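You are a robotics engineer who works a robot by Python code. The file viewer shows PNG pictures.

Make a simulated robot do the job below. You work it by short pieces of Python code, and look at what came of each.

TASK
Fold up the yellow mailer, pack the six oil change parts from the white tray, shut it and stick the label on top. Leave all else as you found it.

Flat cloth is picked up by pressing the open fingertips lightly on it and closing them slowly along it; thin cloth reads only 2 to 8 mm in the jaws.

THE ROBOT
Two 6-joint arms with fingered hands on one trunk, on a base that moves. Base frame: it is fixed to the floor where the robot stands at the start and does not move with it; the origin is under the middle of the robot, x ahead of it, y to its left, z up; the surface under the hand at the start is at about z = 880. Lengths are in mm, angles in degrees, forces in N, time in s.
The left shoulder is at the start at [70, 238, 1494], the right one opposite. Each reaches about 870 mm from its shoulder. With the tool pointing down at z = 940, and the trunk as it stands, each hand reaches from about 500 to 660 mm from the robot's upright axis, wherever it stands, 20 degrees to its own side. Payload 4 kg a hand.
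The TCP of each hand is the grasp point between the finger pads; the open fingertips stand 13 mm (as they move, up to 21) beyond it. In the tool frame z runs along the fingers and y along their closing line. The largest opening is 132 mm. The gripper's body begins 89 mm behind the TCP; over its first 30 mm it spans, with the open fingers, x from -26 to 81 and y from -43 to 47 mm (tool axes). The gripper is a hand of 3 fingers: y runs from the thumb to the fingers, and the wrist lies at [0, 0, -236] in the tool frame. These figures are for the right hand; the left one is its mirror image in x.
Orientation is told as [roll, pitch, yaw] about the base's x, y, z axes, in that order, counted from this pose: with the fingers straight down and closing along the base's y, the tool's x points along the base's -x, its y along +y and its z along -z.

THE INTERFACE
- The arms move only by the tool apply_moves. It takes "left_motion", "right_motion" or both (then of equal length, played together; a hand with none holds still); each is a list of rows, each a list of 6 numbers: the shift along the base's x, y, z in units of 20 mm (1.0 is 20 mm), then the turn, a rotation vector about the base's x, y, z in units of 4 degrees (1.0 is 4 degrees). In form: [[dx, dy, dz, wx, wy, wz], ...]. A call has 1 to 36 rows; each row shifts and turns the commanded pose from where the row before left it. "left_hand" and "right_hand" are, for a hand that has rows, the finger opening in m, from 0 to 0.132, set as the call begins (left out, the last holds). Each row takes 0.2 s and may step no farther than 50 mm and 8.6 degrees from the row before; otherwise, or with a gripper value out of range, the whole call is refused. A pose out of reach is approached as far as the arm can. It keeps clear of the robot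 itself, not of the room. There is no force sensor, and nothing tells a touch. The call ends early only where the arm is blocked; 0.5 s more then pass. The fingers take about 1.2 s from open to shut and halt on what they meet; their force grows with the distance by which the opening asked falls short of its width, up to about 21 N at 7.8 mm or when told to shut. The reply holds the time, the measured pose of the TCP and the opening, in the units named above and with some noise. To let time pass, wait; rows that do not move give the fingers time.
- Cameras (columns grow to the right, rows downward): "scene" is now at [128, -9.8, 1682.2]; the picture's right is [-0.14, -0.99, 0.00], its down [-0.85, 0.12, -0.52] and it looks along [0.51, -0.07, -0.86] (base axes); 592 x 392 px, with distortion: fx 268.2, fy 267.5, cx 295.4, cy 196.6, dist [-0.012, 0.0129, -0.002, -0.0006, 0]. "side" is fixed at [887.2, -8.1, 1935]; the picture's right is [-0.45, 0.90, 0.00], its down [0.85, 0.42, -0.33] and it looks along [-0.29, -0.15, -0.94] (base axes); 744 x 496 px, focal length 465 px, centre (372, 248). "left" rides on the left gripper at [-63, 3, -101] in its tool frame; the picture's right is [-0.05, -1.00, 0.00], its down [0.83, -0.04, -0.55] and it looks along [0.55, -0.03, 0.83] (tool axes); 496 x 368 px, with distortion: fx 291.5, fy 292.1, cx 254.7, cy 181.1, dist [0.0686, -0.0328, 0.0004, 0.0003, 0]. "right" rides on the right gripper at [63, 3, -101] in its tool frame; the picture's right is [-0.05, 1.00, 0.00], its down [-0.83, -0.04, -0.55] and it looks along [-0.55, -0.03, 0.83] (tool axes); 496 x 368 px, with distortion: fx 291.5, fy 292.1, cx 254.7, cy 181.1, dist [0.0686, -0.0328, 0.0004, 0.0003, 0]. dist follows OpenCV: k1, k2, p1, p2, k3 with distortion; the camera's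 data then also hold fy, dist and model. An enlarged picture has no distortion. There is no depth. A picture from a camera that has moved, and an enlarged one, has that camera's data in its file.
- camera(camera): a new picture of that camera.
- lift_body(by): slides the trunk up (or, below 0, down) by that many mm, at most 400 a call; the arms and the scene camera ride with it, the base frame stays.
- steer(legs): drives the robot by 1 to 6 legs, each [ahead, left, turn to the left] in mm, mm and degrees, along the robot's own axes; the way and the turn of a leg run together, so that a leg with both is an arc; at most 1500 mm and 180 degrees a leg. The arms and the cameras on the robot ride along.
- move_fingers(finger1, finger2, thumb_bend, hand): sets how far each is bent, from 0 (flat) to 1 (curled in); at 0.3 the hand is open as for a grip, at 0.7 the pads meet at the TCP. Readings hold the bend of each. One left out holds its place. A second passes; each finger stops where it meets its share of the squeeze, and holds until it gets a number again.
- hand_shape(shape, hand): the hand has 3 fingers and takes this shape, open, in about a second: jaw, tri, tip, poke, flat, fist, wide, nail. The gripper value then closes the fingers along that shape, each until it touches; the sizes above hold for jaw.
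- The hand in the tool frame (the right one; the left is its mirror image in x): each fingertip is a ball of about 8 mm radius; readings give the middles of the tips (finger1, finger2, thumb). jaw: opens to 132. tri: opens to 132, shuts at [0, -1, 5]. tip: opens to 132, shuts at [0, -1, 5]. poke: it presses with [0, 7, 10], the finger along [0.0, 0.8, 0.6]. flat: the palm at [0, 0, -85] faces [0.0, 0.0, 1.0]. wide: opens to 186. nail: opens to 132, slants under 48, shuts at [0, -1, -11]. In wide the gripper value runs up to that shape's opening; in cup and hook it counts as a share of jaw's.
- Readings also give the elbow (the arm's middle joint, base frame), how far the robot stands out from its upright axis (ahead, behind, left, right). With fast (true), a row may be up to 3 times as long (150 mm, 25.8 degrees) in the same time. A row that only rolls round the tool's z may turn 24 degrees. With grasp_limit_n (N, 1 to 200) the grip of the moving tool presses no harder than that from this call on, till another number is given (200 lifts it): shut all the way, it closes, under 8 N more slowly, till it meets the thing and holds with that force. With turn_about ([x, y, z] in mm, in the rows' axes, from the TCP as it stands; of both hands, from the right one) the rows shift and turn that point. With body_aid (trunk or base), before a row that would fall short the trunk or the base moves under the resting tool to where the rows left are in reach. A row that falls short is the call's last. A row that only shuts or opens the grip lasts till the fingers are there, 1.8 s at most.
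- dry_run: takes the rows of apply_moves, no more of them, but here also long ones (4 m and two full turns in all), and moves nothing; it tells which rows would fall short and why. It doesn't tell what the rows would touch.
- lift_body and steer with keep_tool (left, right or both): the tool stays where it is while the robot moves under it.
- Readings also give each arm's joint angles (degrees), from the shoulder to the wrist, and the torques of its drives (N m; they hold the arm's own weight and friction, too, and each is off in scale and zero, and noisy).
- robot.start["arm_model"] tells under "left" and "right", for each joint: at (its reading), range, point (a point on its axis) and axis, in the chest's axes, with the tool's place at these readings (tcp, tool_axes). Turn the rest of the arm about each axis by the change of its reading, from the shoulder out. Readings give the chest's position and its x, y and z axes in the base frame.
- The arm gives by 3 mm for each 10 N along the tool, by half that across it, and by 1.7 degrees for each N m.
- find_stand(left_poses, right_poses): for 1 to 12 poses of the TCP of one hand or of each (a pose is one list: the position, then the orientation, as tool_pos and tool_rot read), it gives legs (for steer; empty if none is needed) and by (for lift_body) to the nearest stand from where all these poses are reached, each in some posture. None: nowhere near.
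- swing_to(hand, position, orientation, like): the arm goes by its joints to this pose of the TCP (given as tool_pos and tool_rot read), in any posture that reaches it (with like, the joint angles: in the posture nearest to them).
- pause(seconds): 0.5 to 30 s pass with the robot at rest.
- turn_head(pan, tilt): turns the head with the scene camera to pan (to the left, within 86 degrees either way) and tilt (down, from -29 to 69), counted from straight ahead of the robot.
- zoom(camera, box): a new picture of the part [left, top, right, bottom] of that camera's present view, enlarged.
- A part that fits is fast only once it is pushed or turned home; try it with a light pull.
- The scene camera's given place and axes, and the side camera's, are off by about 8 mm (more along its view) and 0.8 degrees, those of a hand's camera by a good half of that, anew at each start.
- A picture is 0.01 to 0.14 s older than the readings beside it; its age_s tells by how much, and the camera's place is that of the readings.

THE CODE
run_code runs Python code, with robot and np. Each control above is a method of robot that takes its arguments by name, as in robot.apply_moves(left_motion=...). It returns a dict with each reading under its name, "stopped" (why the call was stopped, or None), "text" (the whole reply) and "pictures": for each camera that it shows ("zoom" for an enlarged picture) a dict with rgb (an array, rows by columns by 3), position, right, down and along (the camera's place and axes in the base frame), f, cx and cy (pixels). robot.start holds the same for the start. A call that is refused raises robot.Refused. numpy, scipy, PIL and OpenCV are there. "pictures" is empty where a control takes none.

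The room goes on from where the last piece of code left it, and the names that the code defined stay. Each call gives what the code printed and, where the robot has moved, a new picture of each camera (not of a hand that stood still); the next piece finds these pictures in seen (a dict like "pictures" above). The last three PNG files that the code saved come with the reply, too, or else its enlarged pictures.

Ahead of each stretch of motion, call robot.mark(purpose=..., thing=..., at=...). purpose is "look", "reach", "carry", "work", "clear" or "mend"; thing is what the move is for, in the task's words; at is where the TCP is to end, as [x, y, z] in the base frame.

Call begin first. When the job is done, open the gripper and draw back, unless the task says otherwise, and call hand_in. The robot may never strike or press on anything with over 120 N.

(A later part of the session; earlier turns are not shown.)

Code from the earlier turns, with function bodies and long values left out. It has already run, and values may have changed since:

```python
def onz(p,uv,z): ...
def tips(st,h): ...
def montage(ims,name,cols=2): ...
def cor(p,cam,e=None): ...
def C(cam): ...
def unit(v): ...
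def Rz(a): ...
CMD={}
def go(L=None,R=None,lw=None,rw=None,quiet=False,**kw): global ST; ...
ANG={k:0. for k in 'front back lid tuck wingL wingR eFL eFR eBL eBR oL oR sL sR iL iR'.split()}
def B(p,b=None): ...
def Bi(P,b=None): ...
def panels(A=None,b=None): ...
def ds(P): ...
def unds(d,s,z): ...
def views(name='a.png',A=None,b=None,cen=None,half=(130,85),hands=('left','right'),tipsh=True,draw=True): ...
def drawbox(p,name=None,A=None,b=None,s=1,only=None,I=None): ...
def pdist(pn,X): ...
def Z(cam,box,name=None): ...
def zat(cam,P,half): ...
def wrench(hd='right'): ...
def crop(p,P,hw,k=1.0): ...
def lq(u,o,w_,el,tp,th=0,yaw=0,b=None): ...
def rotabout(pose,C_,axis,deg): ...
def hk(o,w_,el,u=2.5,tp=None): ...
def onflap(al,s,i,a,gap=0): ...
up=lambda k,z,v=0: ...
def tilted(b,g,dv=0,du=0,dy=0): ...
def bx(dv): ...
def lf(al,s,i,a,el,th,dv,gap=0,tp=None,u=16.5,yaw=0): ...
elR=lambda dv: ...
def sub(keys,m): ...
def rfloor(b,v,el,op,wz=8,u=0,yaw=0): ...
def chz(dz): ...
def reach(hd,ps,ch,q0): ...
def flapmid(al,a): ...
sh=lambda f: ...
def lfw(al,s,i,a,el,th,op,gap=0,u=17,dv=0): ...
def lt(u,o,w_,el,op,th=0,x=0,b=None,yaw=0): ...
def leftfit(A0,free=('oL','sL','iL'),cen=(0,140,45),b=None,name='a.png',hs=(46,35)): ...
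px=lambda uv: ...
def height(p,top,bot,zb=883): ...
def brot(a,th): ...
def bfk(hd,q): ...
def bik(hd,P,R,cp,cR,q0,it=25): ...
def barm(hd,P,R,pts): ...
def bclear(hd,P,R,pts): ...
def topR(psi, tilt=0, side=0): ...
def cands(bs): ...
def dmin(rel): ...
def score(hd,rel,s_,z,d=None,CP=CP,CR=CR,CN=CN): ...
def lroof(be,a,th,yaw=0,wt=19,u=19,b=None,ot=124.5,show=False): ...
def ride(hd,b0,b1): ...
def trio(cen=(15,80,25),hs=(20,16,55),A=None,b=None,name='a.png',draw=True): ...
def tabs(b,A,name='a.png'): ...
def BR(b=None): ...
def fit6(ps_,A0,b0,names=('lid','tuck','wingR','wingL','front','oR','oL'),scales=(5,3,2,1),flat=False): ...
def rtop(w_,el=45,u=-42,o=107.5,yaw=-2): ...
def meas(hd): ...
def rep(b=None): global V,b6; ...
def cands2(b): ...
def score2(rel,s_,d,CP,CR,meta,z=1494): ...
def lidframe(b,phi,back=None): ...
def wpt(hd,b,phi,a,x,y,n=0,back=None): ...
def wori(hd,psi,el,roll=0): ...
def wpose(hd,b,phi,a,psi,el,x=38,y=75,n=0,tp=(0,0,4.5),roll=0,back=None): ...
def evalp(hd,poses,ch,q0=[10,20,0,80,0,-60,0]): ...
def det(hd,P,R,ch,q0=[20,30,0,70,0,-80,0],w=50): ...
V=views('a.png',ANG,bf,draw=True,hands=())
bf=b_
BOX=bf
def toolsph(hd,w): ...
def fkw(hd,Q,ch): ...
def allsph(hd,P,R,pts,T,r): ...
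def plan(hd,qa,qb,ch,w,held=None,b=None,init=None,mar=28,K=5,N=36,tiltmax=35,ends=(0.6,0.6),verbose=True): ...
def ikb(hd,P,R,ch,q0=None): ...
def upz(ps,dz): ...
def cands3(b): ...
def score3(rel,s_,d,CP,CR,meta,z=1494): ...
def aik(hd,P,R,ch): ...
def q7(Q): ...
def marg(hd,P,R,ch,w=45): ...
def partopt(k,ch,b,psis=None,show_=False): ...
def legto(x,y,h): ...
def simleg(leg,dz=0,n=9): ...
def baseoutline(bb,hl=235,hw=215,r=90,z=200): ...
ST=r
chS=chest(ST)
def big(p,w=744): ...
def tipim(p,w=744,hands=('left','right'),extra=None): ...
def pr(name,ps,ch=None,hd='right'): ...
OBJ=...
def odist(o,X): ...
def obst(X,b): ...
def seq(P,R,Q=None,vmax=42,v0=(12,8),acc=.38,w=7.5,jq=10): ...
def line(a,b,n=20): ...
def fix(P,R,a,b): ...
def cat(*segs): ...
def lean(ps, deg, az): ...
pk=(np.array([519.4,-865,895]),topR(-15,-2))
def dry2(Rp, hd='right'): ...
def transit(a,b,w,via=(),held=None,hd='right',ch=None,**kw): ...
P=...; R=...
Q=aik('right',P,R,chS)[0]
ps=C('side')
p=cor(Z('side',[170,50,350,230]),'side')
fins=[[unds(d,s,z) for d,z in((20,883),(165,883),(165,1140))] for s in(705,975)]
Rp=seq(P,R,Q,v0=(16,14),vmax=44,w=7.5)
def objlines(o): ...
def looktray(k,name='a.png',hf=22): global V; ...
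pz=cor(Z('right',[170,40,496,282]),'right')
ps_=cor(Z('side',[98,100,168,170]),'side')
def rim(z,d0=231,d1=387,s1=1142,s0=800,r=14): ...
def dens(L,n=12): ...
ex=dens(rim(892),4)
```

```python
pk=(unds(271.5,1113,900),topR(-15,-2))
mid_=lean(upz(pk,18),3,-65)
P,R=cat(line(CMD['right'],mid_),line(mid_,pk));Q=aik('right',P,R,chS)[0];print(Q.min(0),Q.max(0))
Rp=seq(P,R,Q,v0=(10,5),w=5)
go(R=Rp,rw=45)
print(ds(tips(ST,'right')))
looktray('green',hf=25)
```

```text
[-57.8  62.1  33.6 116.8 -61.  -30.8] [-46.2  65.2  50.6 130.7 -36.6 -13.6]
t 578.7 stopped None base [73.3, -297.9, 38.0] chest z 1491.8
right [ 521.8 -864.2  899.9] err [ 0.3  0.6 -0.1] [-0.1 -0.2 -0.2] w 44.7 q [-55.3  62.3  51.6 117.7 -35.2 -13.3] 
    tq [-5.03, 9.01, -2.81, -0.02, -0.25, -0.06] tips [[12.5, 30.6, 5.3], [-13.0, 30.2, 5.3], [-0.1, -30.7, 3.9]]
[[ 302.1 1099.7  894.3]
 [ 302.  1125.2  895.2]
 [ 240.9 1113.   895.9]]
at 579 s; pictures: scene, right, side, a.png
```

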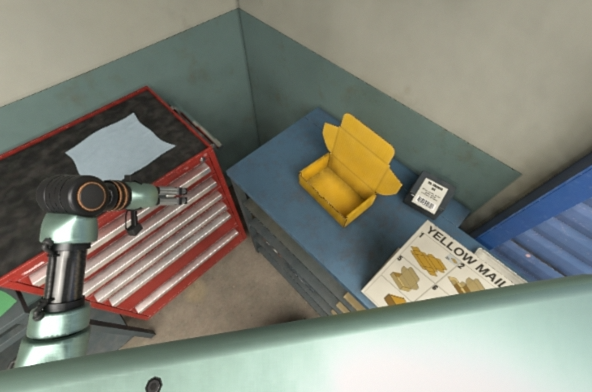

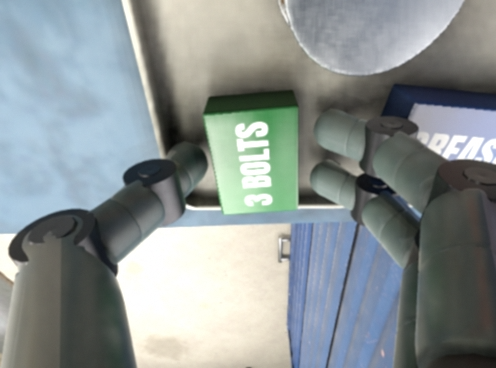

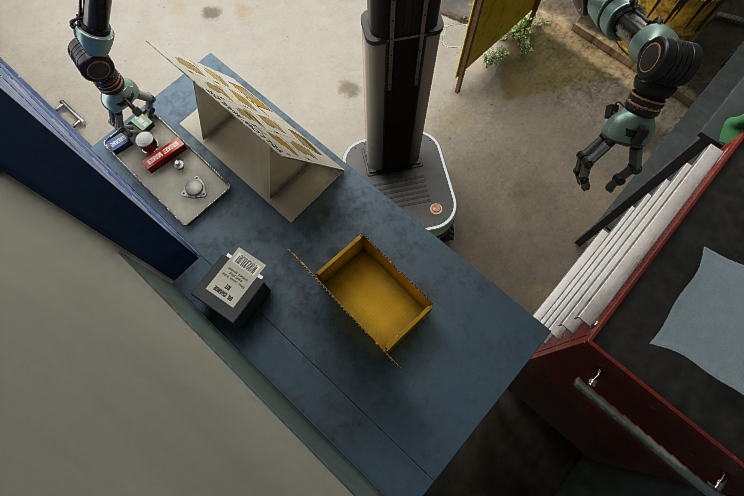

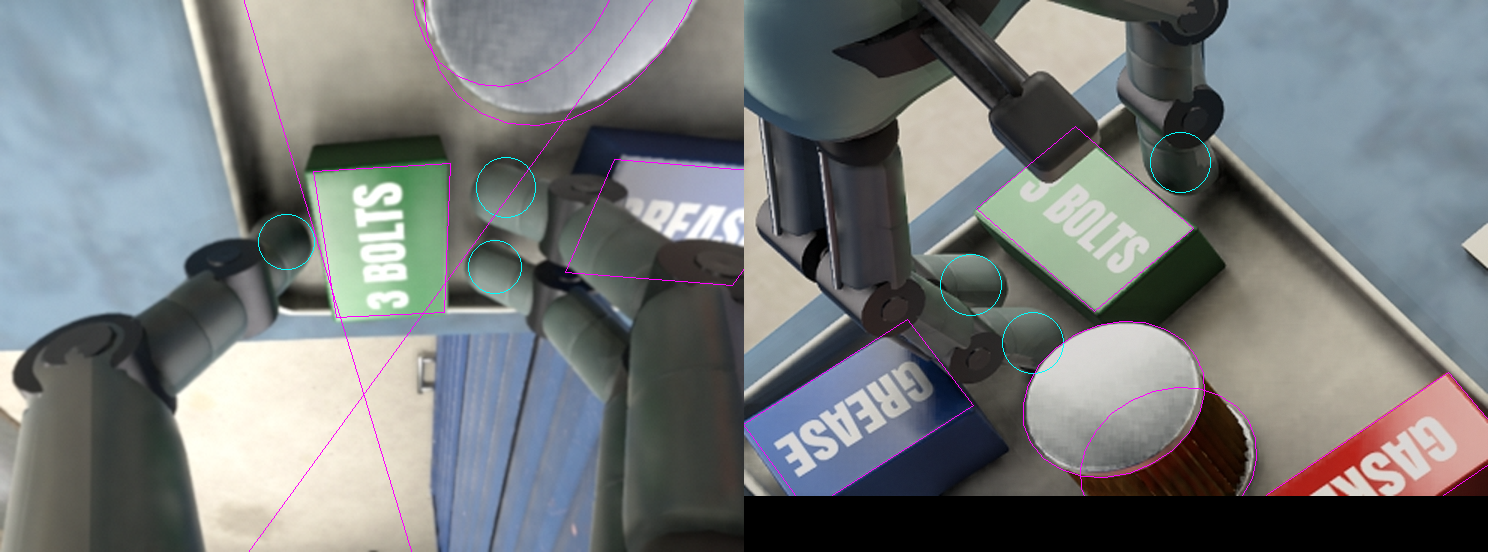

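```python
go(R=[CMD['right']],rw=0,grasp_limit_n=12)
def rev(seg): return seg[0][::-1],seg[1][::-1]
def heldsph(k):
    if k=='red': return np.array([[x,0,6.] for x in(-44,-22,0,22,44)]),np.full(5,18.)
    if k in('green','blue'): return np.array([[-11,0,7],[11,0,7.]]),np.array([17,17.])
    return np.array([[0,0,5.]]),np.array([{'filter':27,'cover':34,'plug':17}[k]],float)
SKIP={'green'}
pl=(B([33,-24,17.8],bf),topR(90+bf['yaw'],-2));hb=upz(pl,78);pr('place',pl);pr('hb',hb)
a_=lean(upz(pk,20),4,-65)
VIA=[(285,1060,965,40,30),(290,940,965,35,0),(295,780,985,15,0),(258,620,1000,10,0),(205,490,995,0,0)]
P,R=transit(a_,hb,34,via=VIA,held=heldsph('green'),ends=(0.7,0.7),mar=28,K=6)
seg=cat(line(pk,a_),(P,R),line(hb,pl));Q=aik('right',*seg,chS)[0];print(np.c_[ds(seg[0][::12]),Q[::12]].round().astype(int))
Rp=seq(*seg,Q,v0=(7,5),vmax=44,w=7.5);print(len(Rp));dry2(Rp)
```

```text
t 579.8 stopped None base [73.3, -297.9, 38.0] chest z 1491.8
right [ 521.3 -864.4  900. ] err [-0.2  0.4  0. ] [-0.1 -0.2 -0.2] w 30.6 q [-55.4  62.3  51.6 117.7 -35.3 -13.4] 
    tq [-4.79, 9.64, -2.97, 0.01, 0.01, 0.0] tips [[12.1, 25.1, 5.6], [-12.4, 24.3, 5.2], [0.3, -24.4, 3.3]]
place [ 692. -150.  901.] q [36.0, 2.0, 37.0, -0.0, -73.0, -32.0] {'q1': 512.0, 'q2': 60.0, 'reach': 34.0, 'q5': 820.0, 'q6': 182.0, 'q7': 698.0, 'clear': 71.0}
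hb [ 692. -150.  979.] q [31.0, 2.0, 60.0, 0.0, -90.0, -33.0] {'q1': 487.0, 'q2': 62.0, 'reach': 117.0, 'q5': 818.0, 'q6': 123.0, 'q7': 697.0, 'clear': 73.0}
cost 311 len 781 zmax 1002 tilt 25 qmin [-61.0, 2.0, 49.0, 0.0, -105.0, -32.0] qmax [31.0, 76.0, 96.0, 140.0, -40.0, -18.0]
    sign:cam:27@0.67 wall:wrist:27@0.27 disp:f2:39@0.52 tray:part:2@0.00 table:part:17@0.00 stand:th:27@0.28 body:part:-1@1.00 lid:lamp:14@1.00 parts:f1tip:16@0.00
[[ 272 1113  900  -54   62   50  117  -37  -14]
 [ 272 1113  913  -56   64   50  124  -39  -18]
 [ 267 1107  942  -58   68   48  130  -49  -20]
 [ 263 1062  966  -60   73   50  136  -58  -20]
 [ 260  999  963  -59   74   57  138  -58  -20]
 [ 258  929  956  -55   75   65  134  -55  -20]
 [ 257  858  956  -48   74   73  123  -53  -20]
 [ 254  790  963  -37   69   79  107  -58  -19]
 [ 250  729  969  -22   60   83   89  -70  -19]
 [ 240  668  975  -10   49   86   70  -84  -19]
 [ 221  610  983   -2   37   91   52  -95  -20]
 [ 204  557  995    4   26   95   36 -102  -23]
 [ 202  502 1001   10   16   93   21 -104  -26]
 [ 216  440  997   19    8   81    9 -100  -29]
 [ 240  379  979   31    2   60    0  -90  -33]
 [ 240  379  929   33    2   48    0  -80  -33]]
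29
every row is in reach
right fingertips at the last pose, as now bent (base frame): [[689.0, -124.0, 894.0], [711.0, -132.0, 896.0], [683.0, -173.0, 897.0]]
at 580 s; pictures: scene, right, side
```

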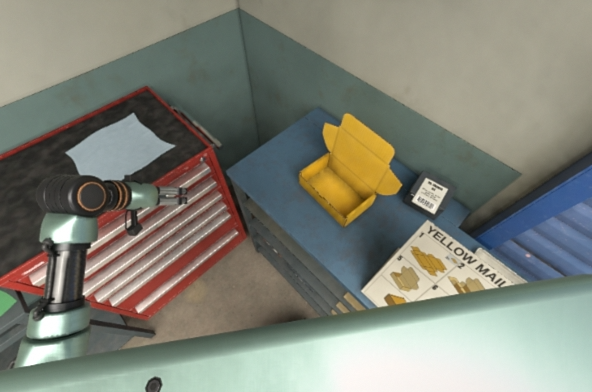

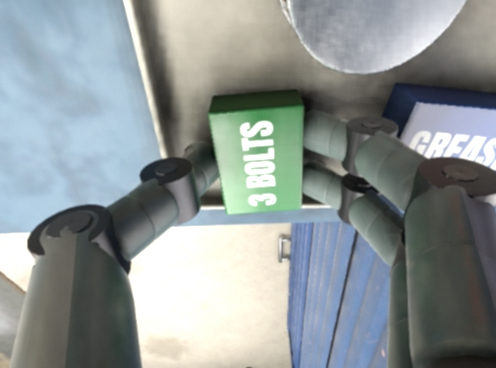

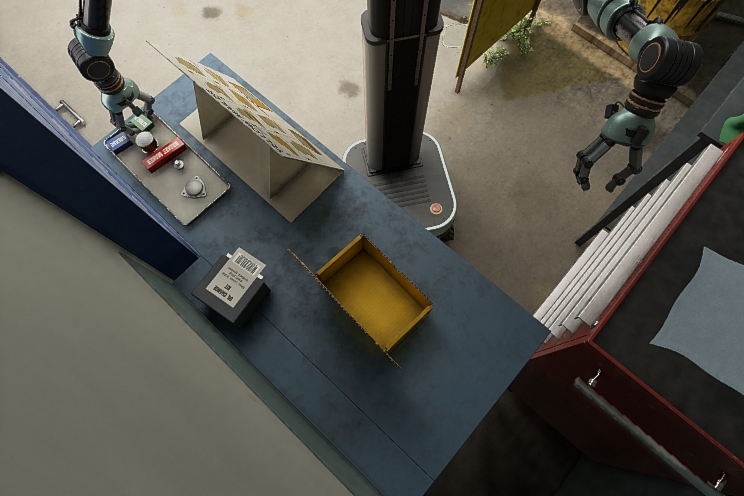

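```python
robot.mark(purpose='carry',thing='green box of bolts',at=[float(x) for x in pl[0]])
go(R=Rp)
def lookbox(name='a.png',ex=None):
    global V
    V=views(name,ANG,BOX,hands=('right',),half=(90,55),cen=B([0,0,40]))
lookbox()
print(Bi(meas('right')[0]),[Bi(t).round(1) for t in tips(ST,'right')])
```

```text
t 586.8 stopped None base [73.3, -297.9, 38.0] chest z 1493.2
right [ 689.5 -149.2  901.5] err [-2.9  1.1  0.9] [-0.1 -0.3  0. ] w 29.7 q [ 33.3   1.8  43.2  -0.3 -75.2 -32.3] 
    tq [18.61, 1.07, 6.11, 0.11, 0.09, -0.09] tips [[11.6, 23.1, 5.0], [-12.4, 24.3, 5.2], [0.5, -22.7, 3.2]]
[ 29.9 -24.   18.7] [array([18.5, -0.9, 13.2]), array([42.5,  0.3, 14. ]), array([ 29.5, -46.7,  15.5])]
at 587 s; pictures: scene, right, side, a.png
```

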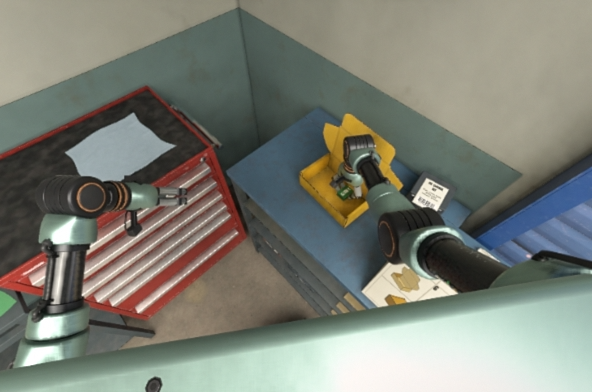

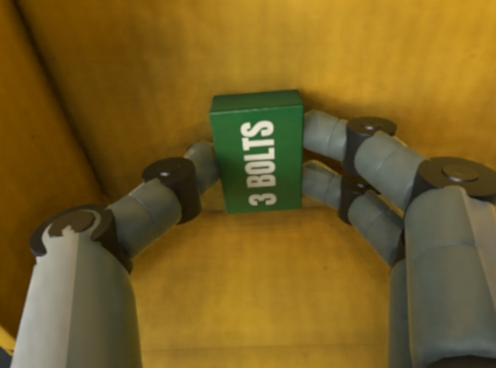

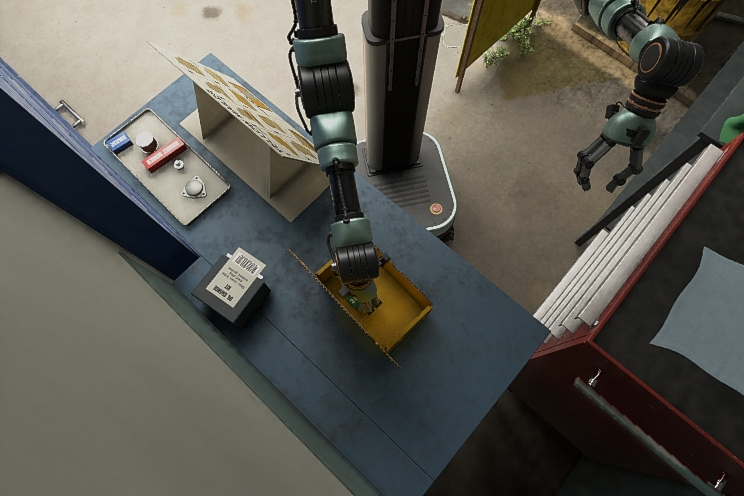

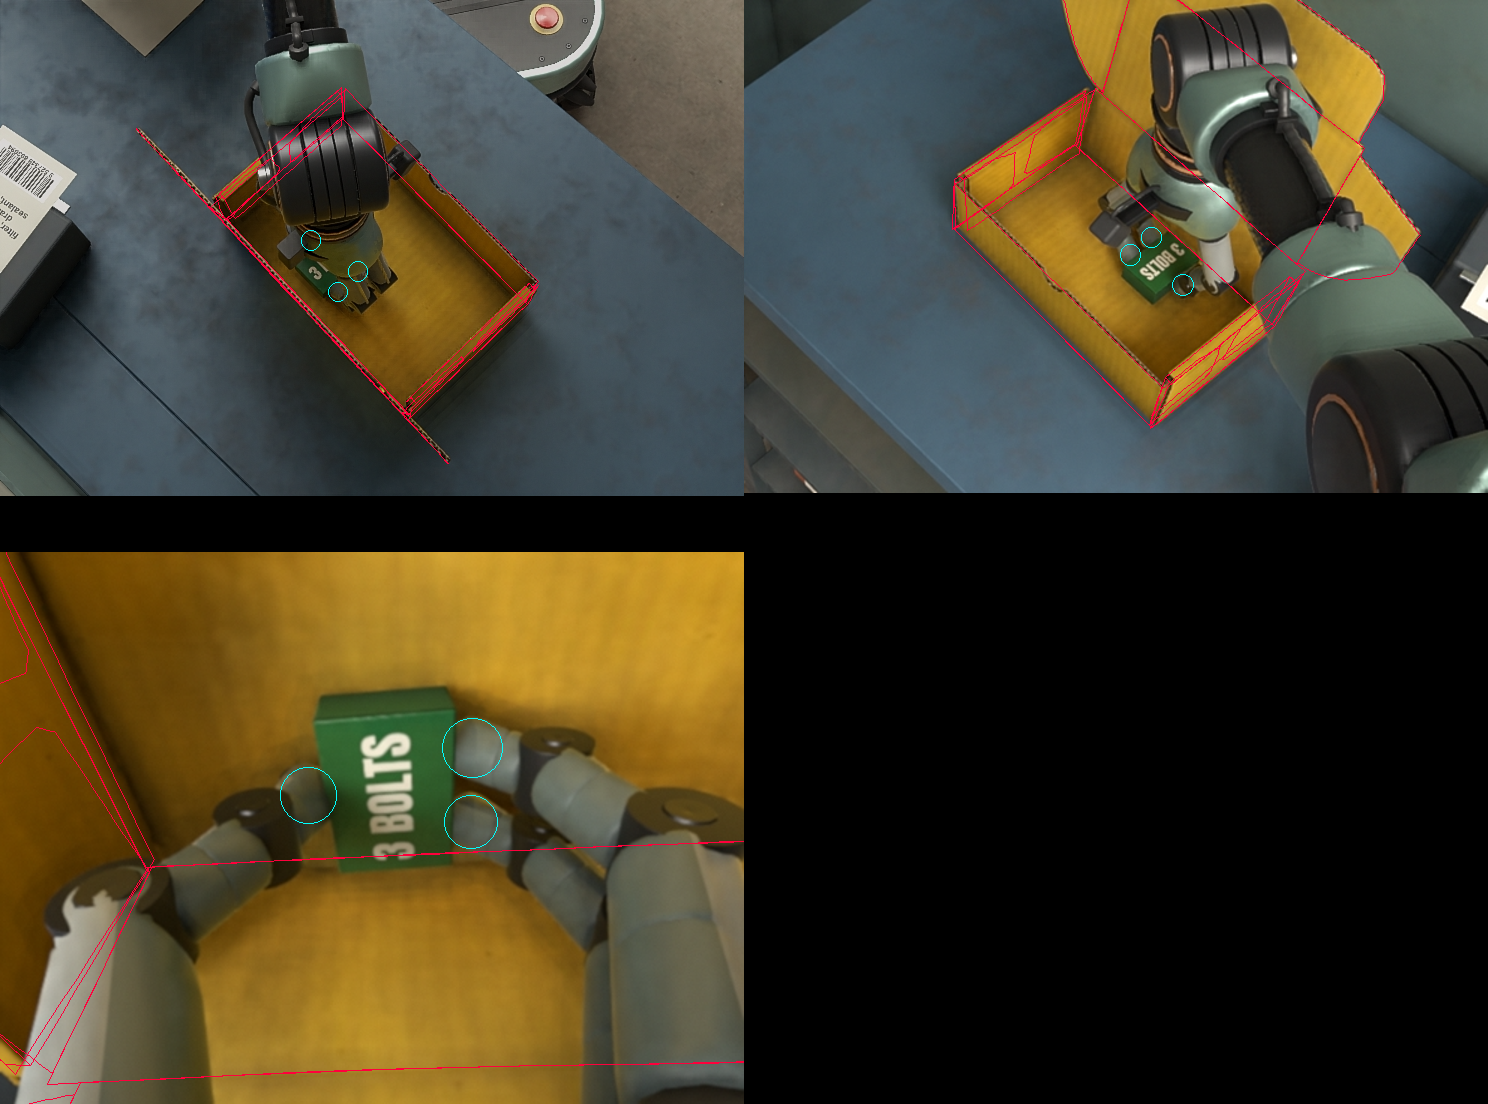

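```python
for tl in(-4,-6,-8,-10):
    pk=(np.array([594.5,-882.8,900]),topR(66,tl));pr(f'pick{tl}',pk);pr('  +25',upz(pk,25));pr('  place',(B([-21,-24,18]),topR(90+bf['yaw'],tl)))
pk=(np.array([594.5,-882.8,900]),topR(66,-7))
for dg in(0,3,6):
    for az in(-150,-110,-70): pr(f'{dg} {az}',lean(upz(pk,48),dg,az))
```

```text
pick-4 [ 594. -883.  900.] q [-13.0, 56.0, 11.0, 101.0, -51.0, -115.0] {'q1': 263.0, 'q2': 332.0, 'reach': -2.0, 'q5': 315.0, 'q6': 118.0, 'q7': 283.0, 'clear': 24.0}
  +25 [ 594. -883.  925.] q [-37.0, 62.0, 34.0, 114.0, -46.0, -103.0] {'q1': 145.0, 'q2': 362.0, 'reach': 26.0, 'q5': 251.0, 'q6': 102.0, 'q7': 346.0, 'clear': 24.0}
  place [ 642. -131.  901.] q [27.0, -3.0, 53.0, -7.0, -78.0, -28.0] {'q1': 464.0, 'q2': 33.0, 'reach': 86.0, 'q5': 786.0, 'q6': 186.0, 'q7': 718.0, 'clear': 89.0}
pick-6 [ 594. -883.  900.] q [-26.0, 58.0, 25.0, 108.0, -46.0, -108.0] {'q1': 198.0, 'q2': 338.0, 'reach': 9.0, 'q5': 282.0, 'q6': 102.0, 'q7': 319.0, 'clear': 28.0}
  +25 [ 594. -883.  925.] q [-42.0, 63.0, 38.0, 117.0, -41.0, -102.0] {'q1': 120.0, 'q2': 366.0, 'reach': 37.0, 'q5': 233.0, 'q6': 88.0, 'q7': 352.0, 'clear': 28.0}
  place [ 642. -131.  901.] q [26.0, -4.0, 54.0, -9.0, -77.0, -28.0] {'q1': 460.0, 'q2': 29.0, 'reach': 91.0, 'q5': 774.0, 'q6': 189.0, 'q7': 721.0, 'clear': 90.0}
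pick-8 [ 594. -883.  900.] q [-33.0, 58.0, 31.0, 111.0, -41.0, -105.0] {'q1': 167.0, 'q2': 342.0, 'reach': 20.0, 'q5': 265.0, 'q6': 88.0, 'q7': 333.0, 'clear': 32.0}
  +25 [ 594. -883.  925.] q [-46.0, 64.0, 42.0, 120.0, -37.0, -101.0] {'q1': 98.0, 'q2': 370.0, 'reach': 47.0, 'q5': 218.0, 'q6': 75.0, 'q7': 356.0, 'clear': 32.0}
  place [ 642. -131.  901.] q [25.0, -5.0, 55.0, -12.0, -77.0, -27.0] {'q1': 455.0, 'q2': 25.0, 'reach': 95.0, 'q5': 761.0, 'q6': 192.0, 'q7': 725.0, 'clear': 88.0}
pick-10 [ 594. -883.  900.] q [-37.0, 59.0, 35.0, 114.0, -37.0, -104.0] {'q1': 145.0, 'q2': 344.0, 'reach': 30.0, 'q5': 252.0, 'q6': 75.0, 'q7': 341.0, 'clear': 36.0}
  +25 [ 594. -883.  925.] q [-50.0, 65.0, 45.0, 123.0, -33.0, -101.0] {'q1': 80.0, 'q2': 373.0, 'reach': 58.0, 'q5': 204.0, 'q6': 62.0, 'q7': 357.0, 'clear': 36.0}
  place [ 642. -131.  901.] q [24.0, -6.0, 56.0, -15.0, -76.0, -26.0] {'q1': 451.0, 'q2': 21.0, 'reach': 99.0, 'q5': 747.0, 'q6': 192.0, 'q7': 729.0, 'clear': 85.0}
0 -150 [ 594. -883.  948.] q [-57.0, 70.0, 48.0, 132.0, -35.0, -101.0] {'q1': 44.0, 'q2': 386.0, 'reach': 66.0, 'q5': 160.0, 'q6': 68.0, 'q7': 353.0, 'clear': 30.0}
0 -110 [ 594. -883.  948.] q [-57.0, 70.0, 48.0, 132.0, -35.0, -101.0] {'q1': 44.0, 'q2': 386.0, 'reach': 66.0, 'q5': 160.0, 'q6': 68.0, 'q7': 353.0, 'clear': 30.0}
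0 -70 [ 594. -883.  948.] q [-57.0, 70.0, 48.0, 132.0, -35.0, -101.0] {'q1': 44.0, 'q2': 386.0, 'reach': 66.0, 'q5': 160.0, 'q6': 68.0, 'q7': 353.0, 'clear': 30.0}
3 -150 [ 594. -883.  948.] q [-59.0, 69.0, 48.0, 140.0, -33.0, -108.0] {'q1': 36.0, 'q2': 388.0, 'reach': 67.0, 'q5': 121.0, 'q6': 63.0, 'q7': 321.0, 'clear': 34.0}
3 -110 [ 594. -883.  948.] q [-54.0, 68.0, 44.0, 136.0, -38.0, -107.0] {'q1': 58.0, 'q2': 390.0, 'reach': 54.0, 'q5': 141.0, 'q6': 78.0, 'q7': 323.0, 'clear': 30.0}
3 -70 [ 594. -883.  948.] q [-51.0, 68.0, 42.0, 130.0, -42.0, -105.0] {'q1': 76.0, 'q2': 388.0, 'reach': 47.0, 'q5': 169.0, 'q6': 89.0, 'q7': 335.0, 'clear': 26.0}
6 -150 [ 594. -883.  948.] q [-60.0, 69.0, 48.0, 147.0, -32.0, -115.0] {'q1': 31.0, 'q2': 392.0, 'reach': 66.0, 'q5': 83.0, 'q6': 60.0, 'q7': 287.0, 'clear': 38.0}
6 -110 [ 594. -883.  948.] q [-51.0, 66.0, 40.0, 138.0, -42.0, -113.0] {'q1': 77.0, 'q2': 381.0, 'reach': 40.0, 'q5': 130.0, 'q6': 90.0, 'q7': 297.0, 'clear': 31.0}
6 -70 [ 594. -883.  948.] q [-42.0, 65.0, 34.0, 127.0, -49.0, -109.0] {'q1': 118.0, 'q2': 376.0, 'reach': 26.0, 'q5': 187.0, 'q6': 112.0, 'q7': 316.0, 'clear': 22.0}
at 587 s; pictures: none, as the robot has not moved
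```

```python
def release_and_go(w_open,target,wn,dz=78,via=None,nudge=(0,0,-1.2),ends=(0.7,0.6),down=None,mar=28):
    c0=(CMD['right'][0]+BR()@np.array(nudge,float),CMD['right'][1]);hb=upz(c0,dz)
    P,R=transit(hb,target,max(w_open,wn),via=via,ends=ends,mar=mar,K=6)
    seg=cat(line(c0,hb),(P,R),*([line(target,down)] if down else []));Q=aik('right',*seg,chS)[0];print(np.c_[ds(seg[0][::14]),Q[::14]].round().astype(int))
    Rp=[c0,c0]+seq(*seg,Q,v0=(10,8),vmax=46,w=7.8);print(len(Rp));return Rp
OBJ['green']=dict(c=B([31,-24,0]),yaw=bf['yaw']+90,h=(16.8,24,18));SKIP=set()
e66=np.array([np.cos(np.radians(66)),np.sin(np.radians(66)),0])
pk=(np.array([594.5,-882.8,900]),topR(66,-10))
pre=(pk[0]+e66*3+[0,0,22],pk[1]);hv=lean(upz(pre,28),5,-100);pr('pre',pre);pr('hv',hv)
Rp=release_and_go(46,hv,46,via=[(205,490,995,0,0),(258,620,1000,10,0),(295,780,985,15,0),(305,940,965,20,0),(330,1060,965,-10,20)],nudge=(1.5,0,-1.3),down=pre);dry2(Rp)
```

```text
pre [ 596. -880.  922.] q [-49.0, 64.0, 45.0, 121.0, -33.0, -100.0] {'q1': 86.0, 'q2': 371.0, 'reach': 57.0, 'q5': 213.0, 'q6': 62.0, 'q7': 361.0, 'clear': 36.0}
hv [ 596. -880.  950.] q [-58.0, 69.0, 47.0, 145.0, -35.0, -112.0] {'q1': 38.0, 'q2': 390.0, 'reach': 62.0, 'q5': 97.0, 'q6': 68.0, 'q7': 299.0, 'clear': 35.0}
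cost 285 len 764 zmax 1004 tilt 25 qmin [-61.0, 3.0, 46.0, 0.0, -94.0, -113.0] qmax [31.0, 75.0, 97.0, 147.0, -35.0, -33.0]
    sign:cam:26@0.33 wall:wrist:28@0.83 tray:thtip:35@0.64 stand:f1tip:30@0.50 body:f1tip:9@0.00 lid:lamp:13@0.00 parts:thtip:27@0.85
[[ 242  379  899   37    2   36    0  -72  -33]
 [ 242  379  957   32    2   55    0  -86  -33]
 [ 234  394  995   24    4   74    3  -93  -38]
 [ 224  440 1004   14   10   89   13  -94  -46]
 [ 227  501  996    5   22   96   30  -91  -54]
 [ 239  574  983   -4   37   95   49  -83  -61]
 [ 247  654  971  -15   51   91   71  -72  -69]
 [ 251  735  960  -27   62   84   92  -63  -75]
 [ 257  819  952  -40   70   76  113  -55  -82]
 [ 267  901  952  -52   74   67  132  -52  -89]
 [ 289  976  957  -60   76   59  145  -50  -96]
 [ 318 1044  959  -61   74   52  147  -46 -104]
 [ 347 1107  950  -58   69   47  145  -35 -112]
 [ 347 1107  929  -51   65   46  128  -33 -103]]
29
every row is in reach
right fingertips at the last pose, as now bent (base frame): [[594.0, -855.0, 915.0], [616.0, -863.0, 920.0], [586.0, -901.0, 918.0]]
at 587 s; pictures: scene, side
```

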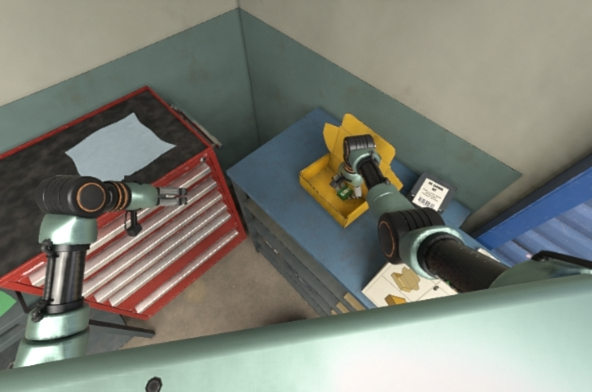

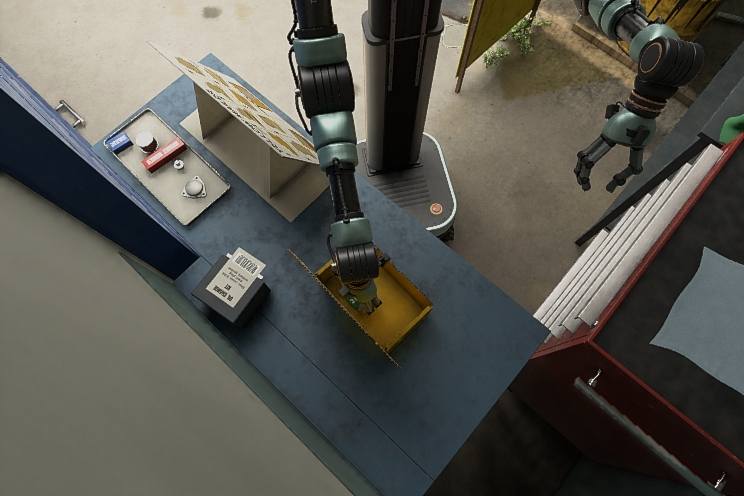

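```python
robot.mark(purpose='reach',thing='blue grease box',at=[float(x) for x in pk[0]])
go(R=Rp,rw=46)
def looktray(k,name='a.png',hf=22,box=True):
    global V
    V={'right':C('right'),'side':zat('side',OBJ[k]['c'],hf)}
    near=[o for o in OBJ.values() if np.linalg.norm(o['c']-OBJ[k]['c'])<100]
    ex=dens([l for o in near for l in objlines(o)],3);ex=[s for s in ex if unit(s[0]-V['right']['position'])@V['right']['along']>.6]
    ims=[tipim(V[c],744,('right',),ex) for c in V]
    if box:
        ex=[l for o in OBJ.values() if np.linalg.norm(o['c']-BOX['c'])<150 for l in objlines(o)]
        for c,h in(('side',62),('scene',36)):
            V['b'+c]=p=zat(c,B([0,0,20]),h);I=tipim(p,744,('right',),ex);ims.append(drawbox(p,None,ANG,BOX,744/p['rgb'].shape[1],only=('front','lid','oL','oR'),I=None) if False else I)
    montage(ims,name);print('tips',ds(tips(ST,'right')).round(1).tolist())
looktray('blue')
```

```text
t 593.6 stopped None base [73.3, -297.9, 38.0] chest z 1494.1
right [ 595.3 -880.4  923.8] err [-0.4 -0.3  1.8] [0.2 0.  0.1] w 45.2 q [ -50.6   64.6   45.9  123.7  -32.1 -100.7] 
    tq [-4.21, 12.0, -2.61, 0.11, 0.21, 0.02] tips [[12.1, 31.1, 5.0], [-12.3, 31.5, 4.6], [-0.5, -30.8, 3.5]]
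tips [[340.1, 1075.4, 916.9], [363.9, 1078.4, 921.5], [343.6, 1138.4, 920.3]]
at 594 s; pictures: scene, right, side, a.png
```

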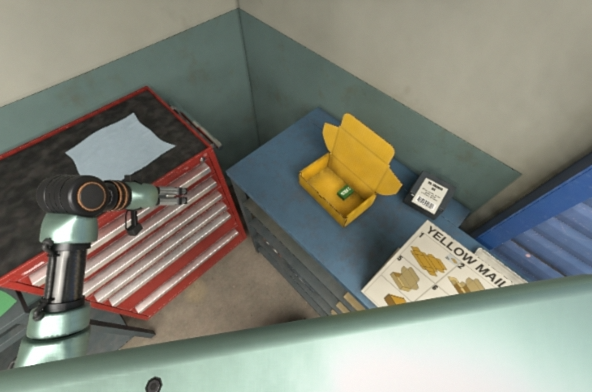

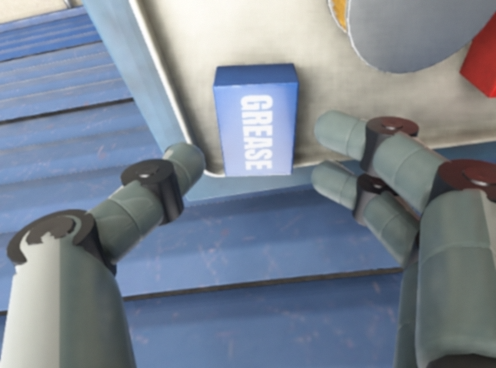

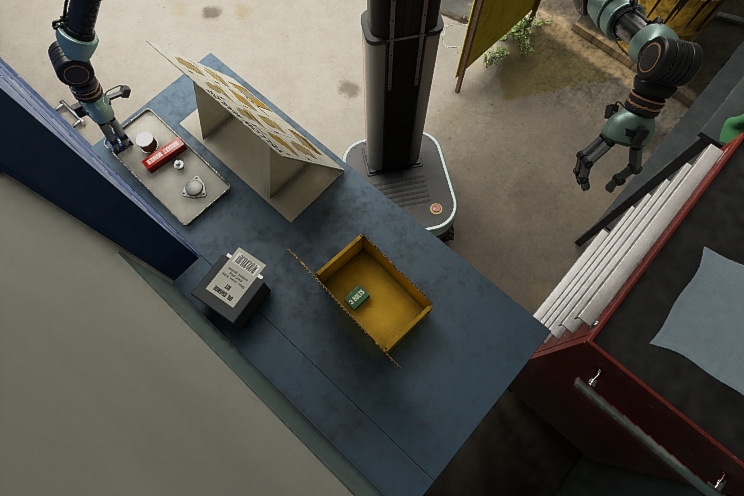

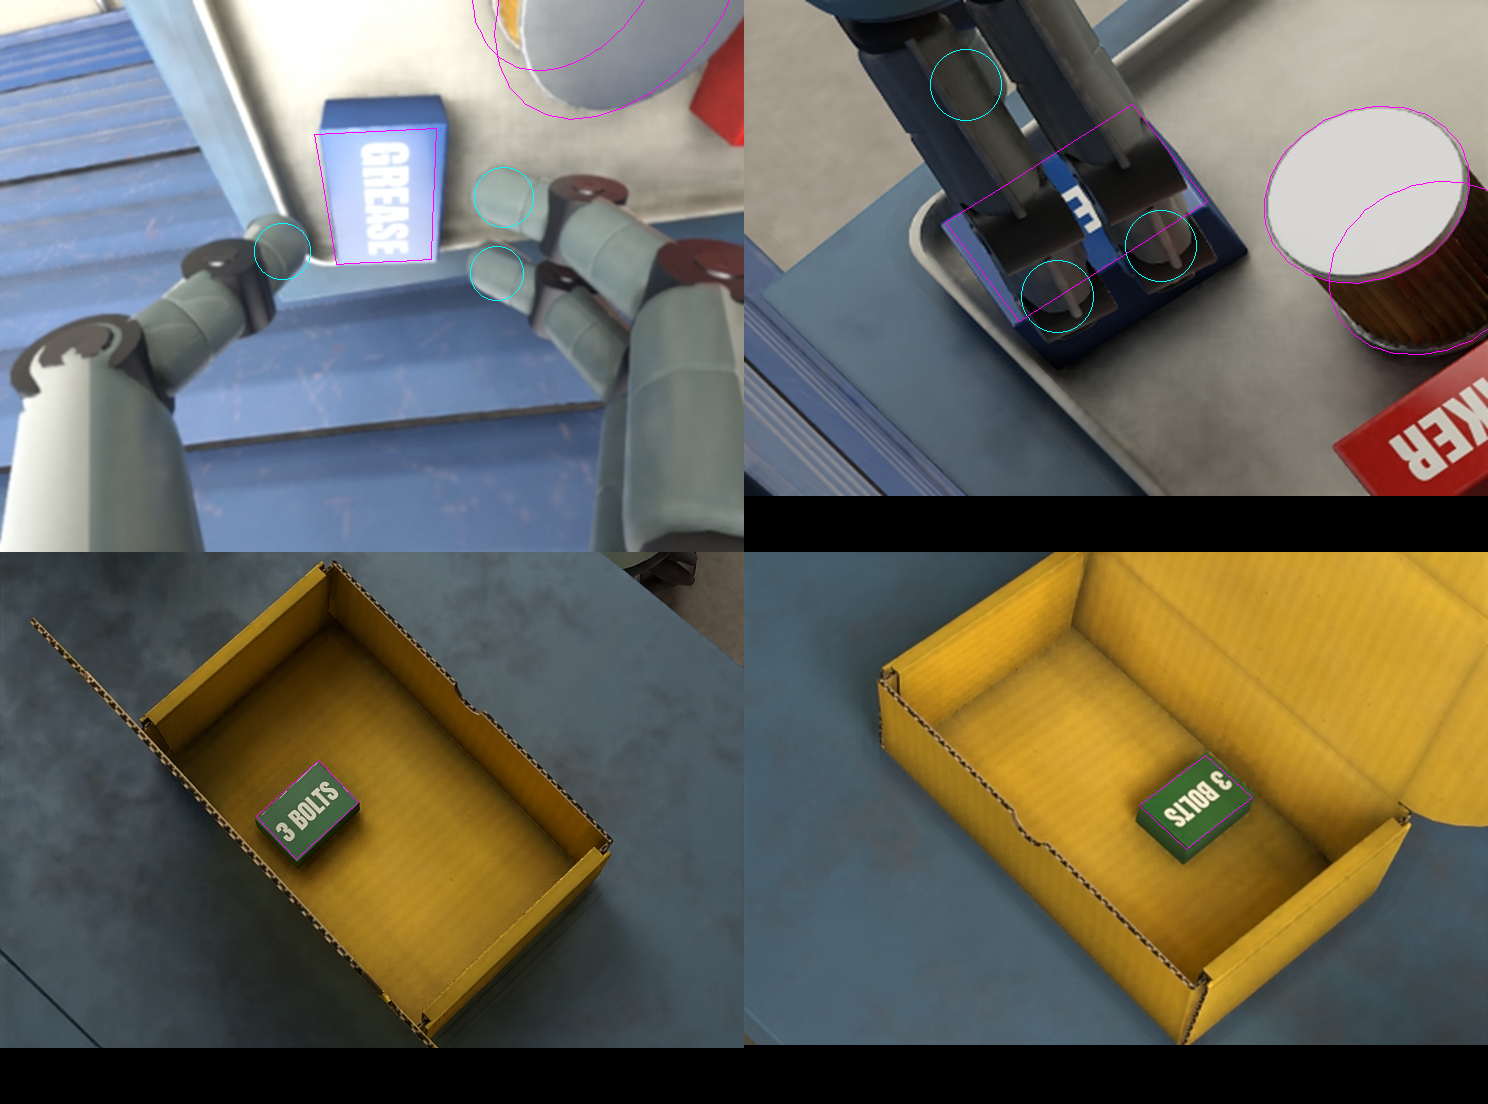

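```python
c=CMD['right'];k1=(c[0]+e66*2.5+[0,0,-17.5],c[1]);k2=(c[0]+e66*7+[0,0,-24.5],c[1])
Rp=sub([c,k1,k2],[3,2])
go(R=Rp,quiet=True);print(ds(tips(ST,'right')).round(1).tolist())
go(R=[CMD['right']],rw=0,grasp_limit_n=12)
looktray('blue',box=False)
```

```text
[[342.2, 1068.8, 894.9], [365.5, 1071.0, 899.2], [345.2, 1131.1, 898.0]]
t 596.2 stopped None base [73.3, -297.9, 38.0] chest z 1492.8
right [ 598.9 -872.7  900.4] err [0.3 1.  2.9] [0.4 0.  0.2] w 33.4 q [ -38.6   59.3   38.   113.4  -36.1 -101.8] 
    tq [-4.77, 11.46, -3.13, -0.29, 0.07, -0.13] tips [[12.3, 23.8, 4.8], [-11.8, 25.6, 5.3], [0.1, -25.7, 3.7]]
tips [[340.2, 1074.2, 893.7], [364.1, 1075.7, 897.4], [345.1, 1124.9, 896.6]]
at 596 s; pictures: scene, right, side, a.png
```

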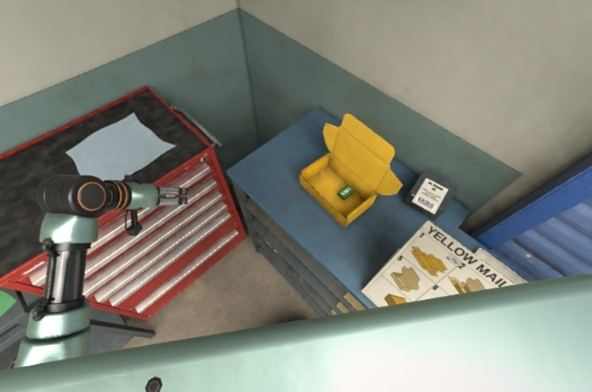

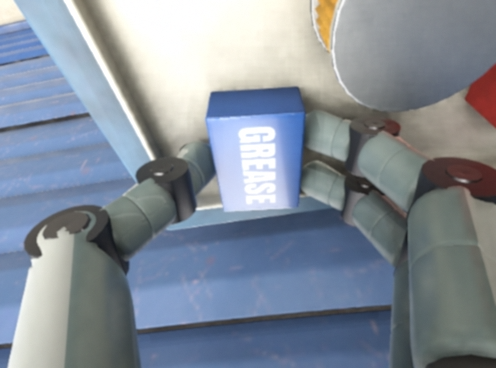

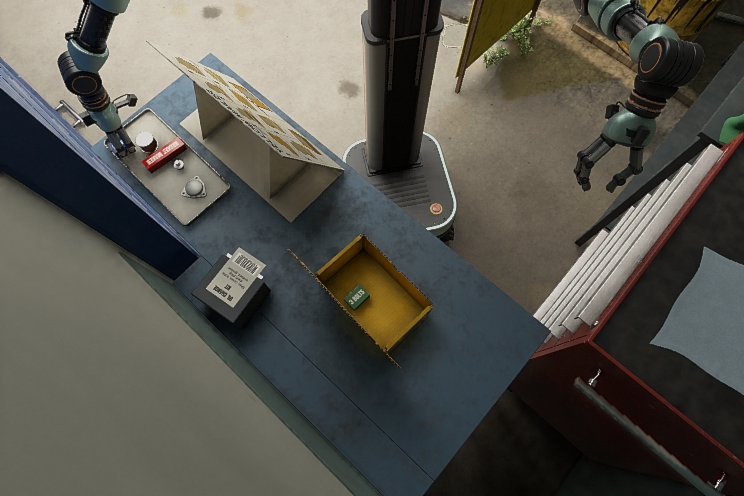

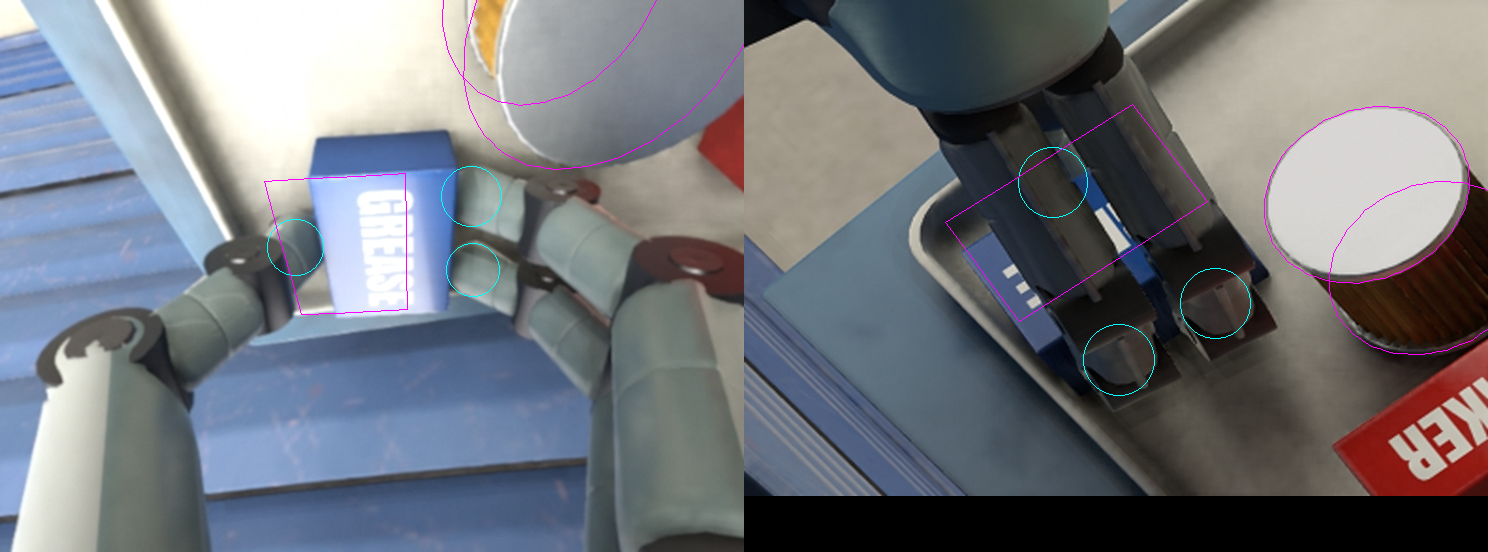

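```python
def carry(k,pl,w,lift=25,ln=(2,-100),via=None,dz=78,mar=28,ends=(0.7,0.7),tiltmax=35):
    global SKIP
    SKIP={k};c=CMD['right'];a_=lean(upz(c,lift),*ln);hb=upz(pl,dz);pr('place',pl);pr('a',a_)
    P,R=transit(a_,hb,w,via=via,held=heldsph(k),ends=ends,mar=mar,K=6,tiltmax=tiltmax)
    seg=cat(line(c,a_),(P,R),line(hb,pl));Q=aik('right',*seg,chS)[0];print(np.c_[ds(seg[0][::14]),Q[::14]].round().astype(int))
    Rp=seq(*seg,Q,v0=(7,5),vmax=44,w=7.5);print(len(Rp));dry2(Rp)
    pn={n:x for n,x in panels(ANG,BOX).items() if n in('lid','tuck','wingR','front','back','iL','iR','sR')};N,T,r=toolsph('right',w+12);H=heldsph(k);T=np.r_[T,H[0]];r=np.r_[r,H[1]];N=N+['part']*len(H[1]);o={}
    for P_,R_ in zip(seg[0][-70:],seg[1][-70:]):
        X=P_+T@R_.T
        for n,x in pn.items(): d=pdist(x,X)-r;o[n]=min(o.get(n,(999,)),(round(d.min()),N[d.argmin()]))
    print({n:v for n,v in o.items() if v[0]<25});return Rp
pl=(B([-20,-24,17],bf),topR(90+bf['yaw'],-10))
Rp=carry('blue',pl,34,lift=32,ln=(2,-100),via=[(335,1060,965,-10,20),(305,940,965,20,0),(290,780,985,15,0),(250,620,1000,10,0),(195,490,995,0,0)])
```

```text
place [ 643. -132.  900.] q [24.0, -6.0, 56.0, -14.0, -76.0, -26.0] {'q1': 452.0, 'q2': 21.0, 'reach': 97.0, 'q5': 748.0, 'q6': 191.0, 'q7': 729.0, 'clear': 84.0}
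a [ 599. -874.  930.] q [-52.0, 66.0, 47.0, 128.0, -33.0, -103.0] {'q1': 72.0, 'q2': 379.0, 'reach': 62.0, 'q5': 179.0, 'q6': 63.0, 'q7': 347.0, 'clear': 34.0}
cost 307 len 778 zmax 1008 tilt 30 qmin [-61.0, -7.0, 46.0, -15.0, -97.0, -103.0] qmax [22.0, 75.0, 92.0, 152.0, -33.0, -30.0]
    sign:cam:26@0.70 wall:wrist:28@0.17 tray:part:10@0.00 table:part:25@0.00 stand:part:35@0.56 body:part:-3@1.00 lid:part:27@0.73 parts:f1tip:17@0.00
[[ 348 1100  898  -37   59   38  111  -36 -101]
 [ 348 1100  921  -48   64   45  123  -34 -101]
 [ 351 1091  953  -57   70   47  139  -38 -100]
 [ 341 1046  963  -62   74   51  151  -42  -95]
 [ 321  978  958  -61   76   58  152  -44  -88]
 [ 296  893  954  -54   75   66  141  -46  -81]
 [ 274  803  957  -41   70   74  123  -51  -74]
 [ 259  715  966  -26   61   80  101  -60  -67]
 [ 244  629  977  -11   49   86   78  -73  -61]
 [ 224  548  994    1   35   91   57  -86  -53]
 [ 209  475 1007   10   20   91   34  -96  -46]
 [ 197  413 1003   17    5   86   10  -97  -38]
 [ 187  375  978   22   -7   73  -15  -90  -30]
 [ 187  375  920   23   -6   61  -15  -80  -27]]
31
every row is in reach
right fingertips at the last pose, as now bent (base frame): [[640.0, -105.0, 893.0], [662.0, -113.0, 898.0], [633.0, -156.0, 896.0]]
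{'front': (17, 'f1'), 'sR': (19, 'th'), 'iR': (19, 'th')}
at 596 s; pictures: scene, side
```

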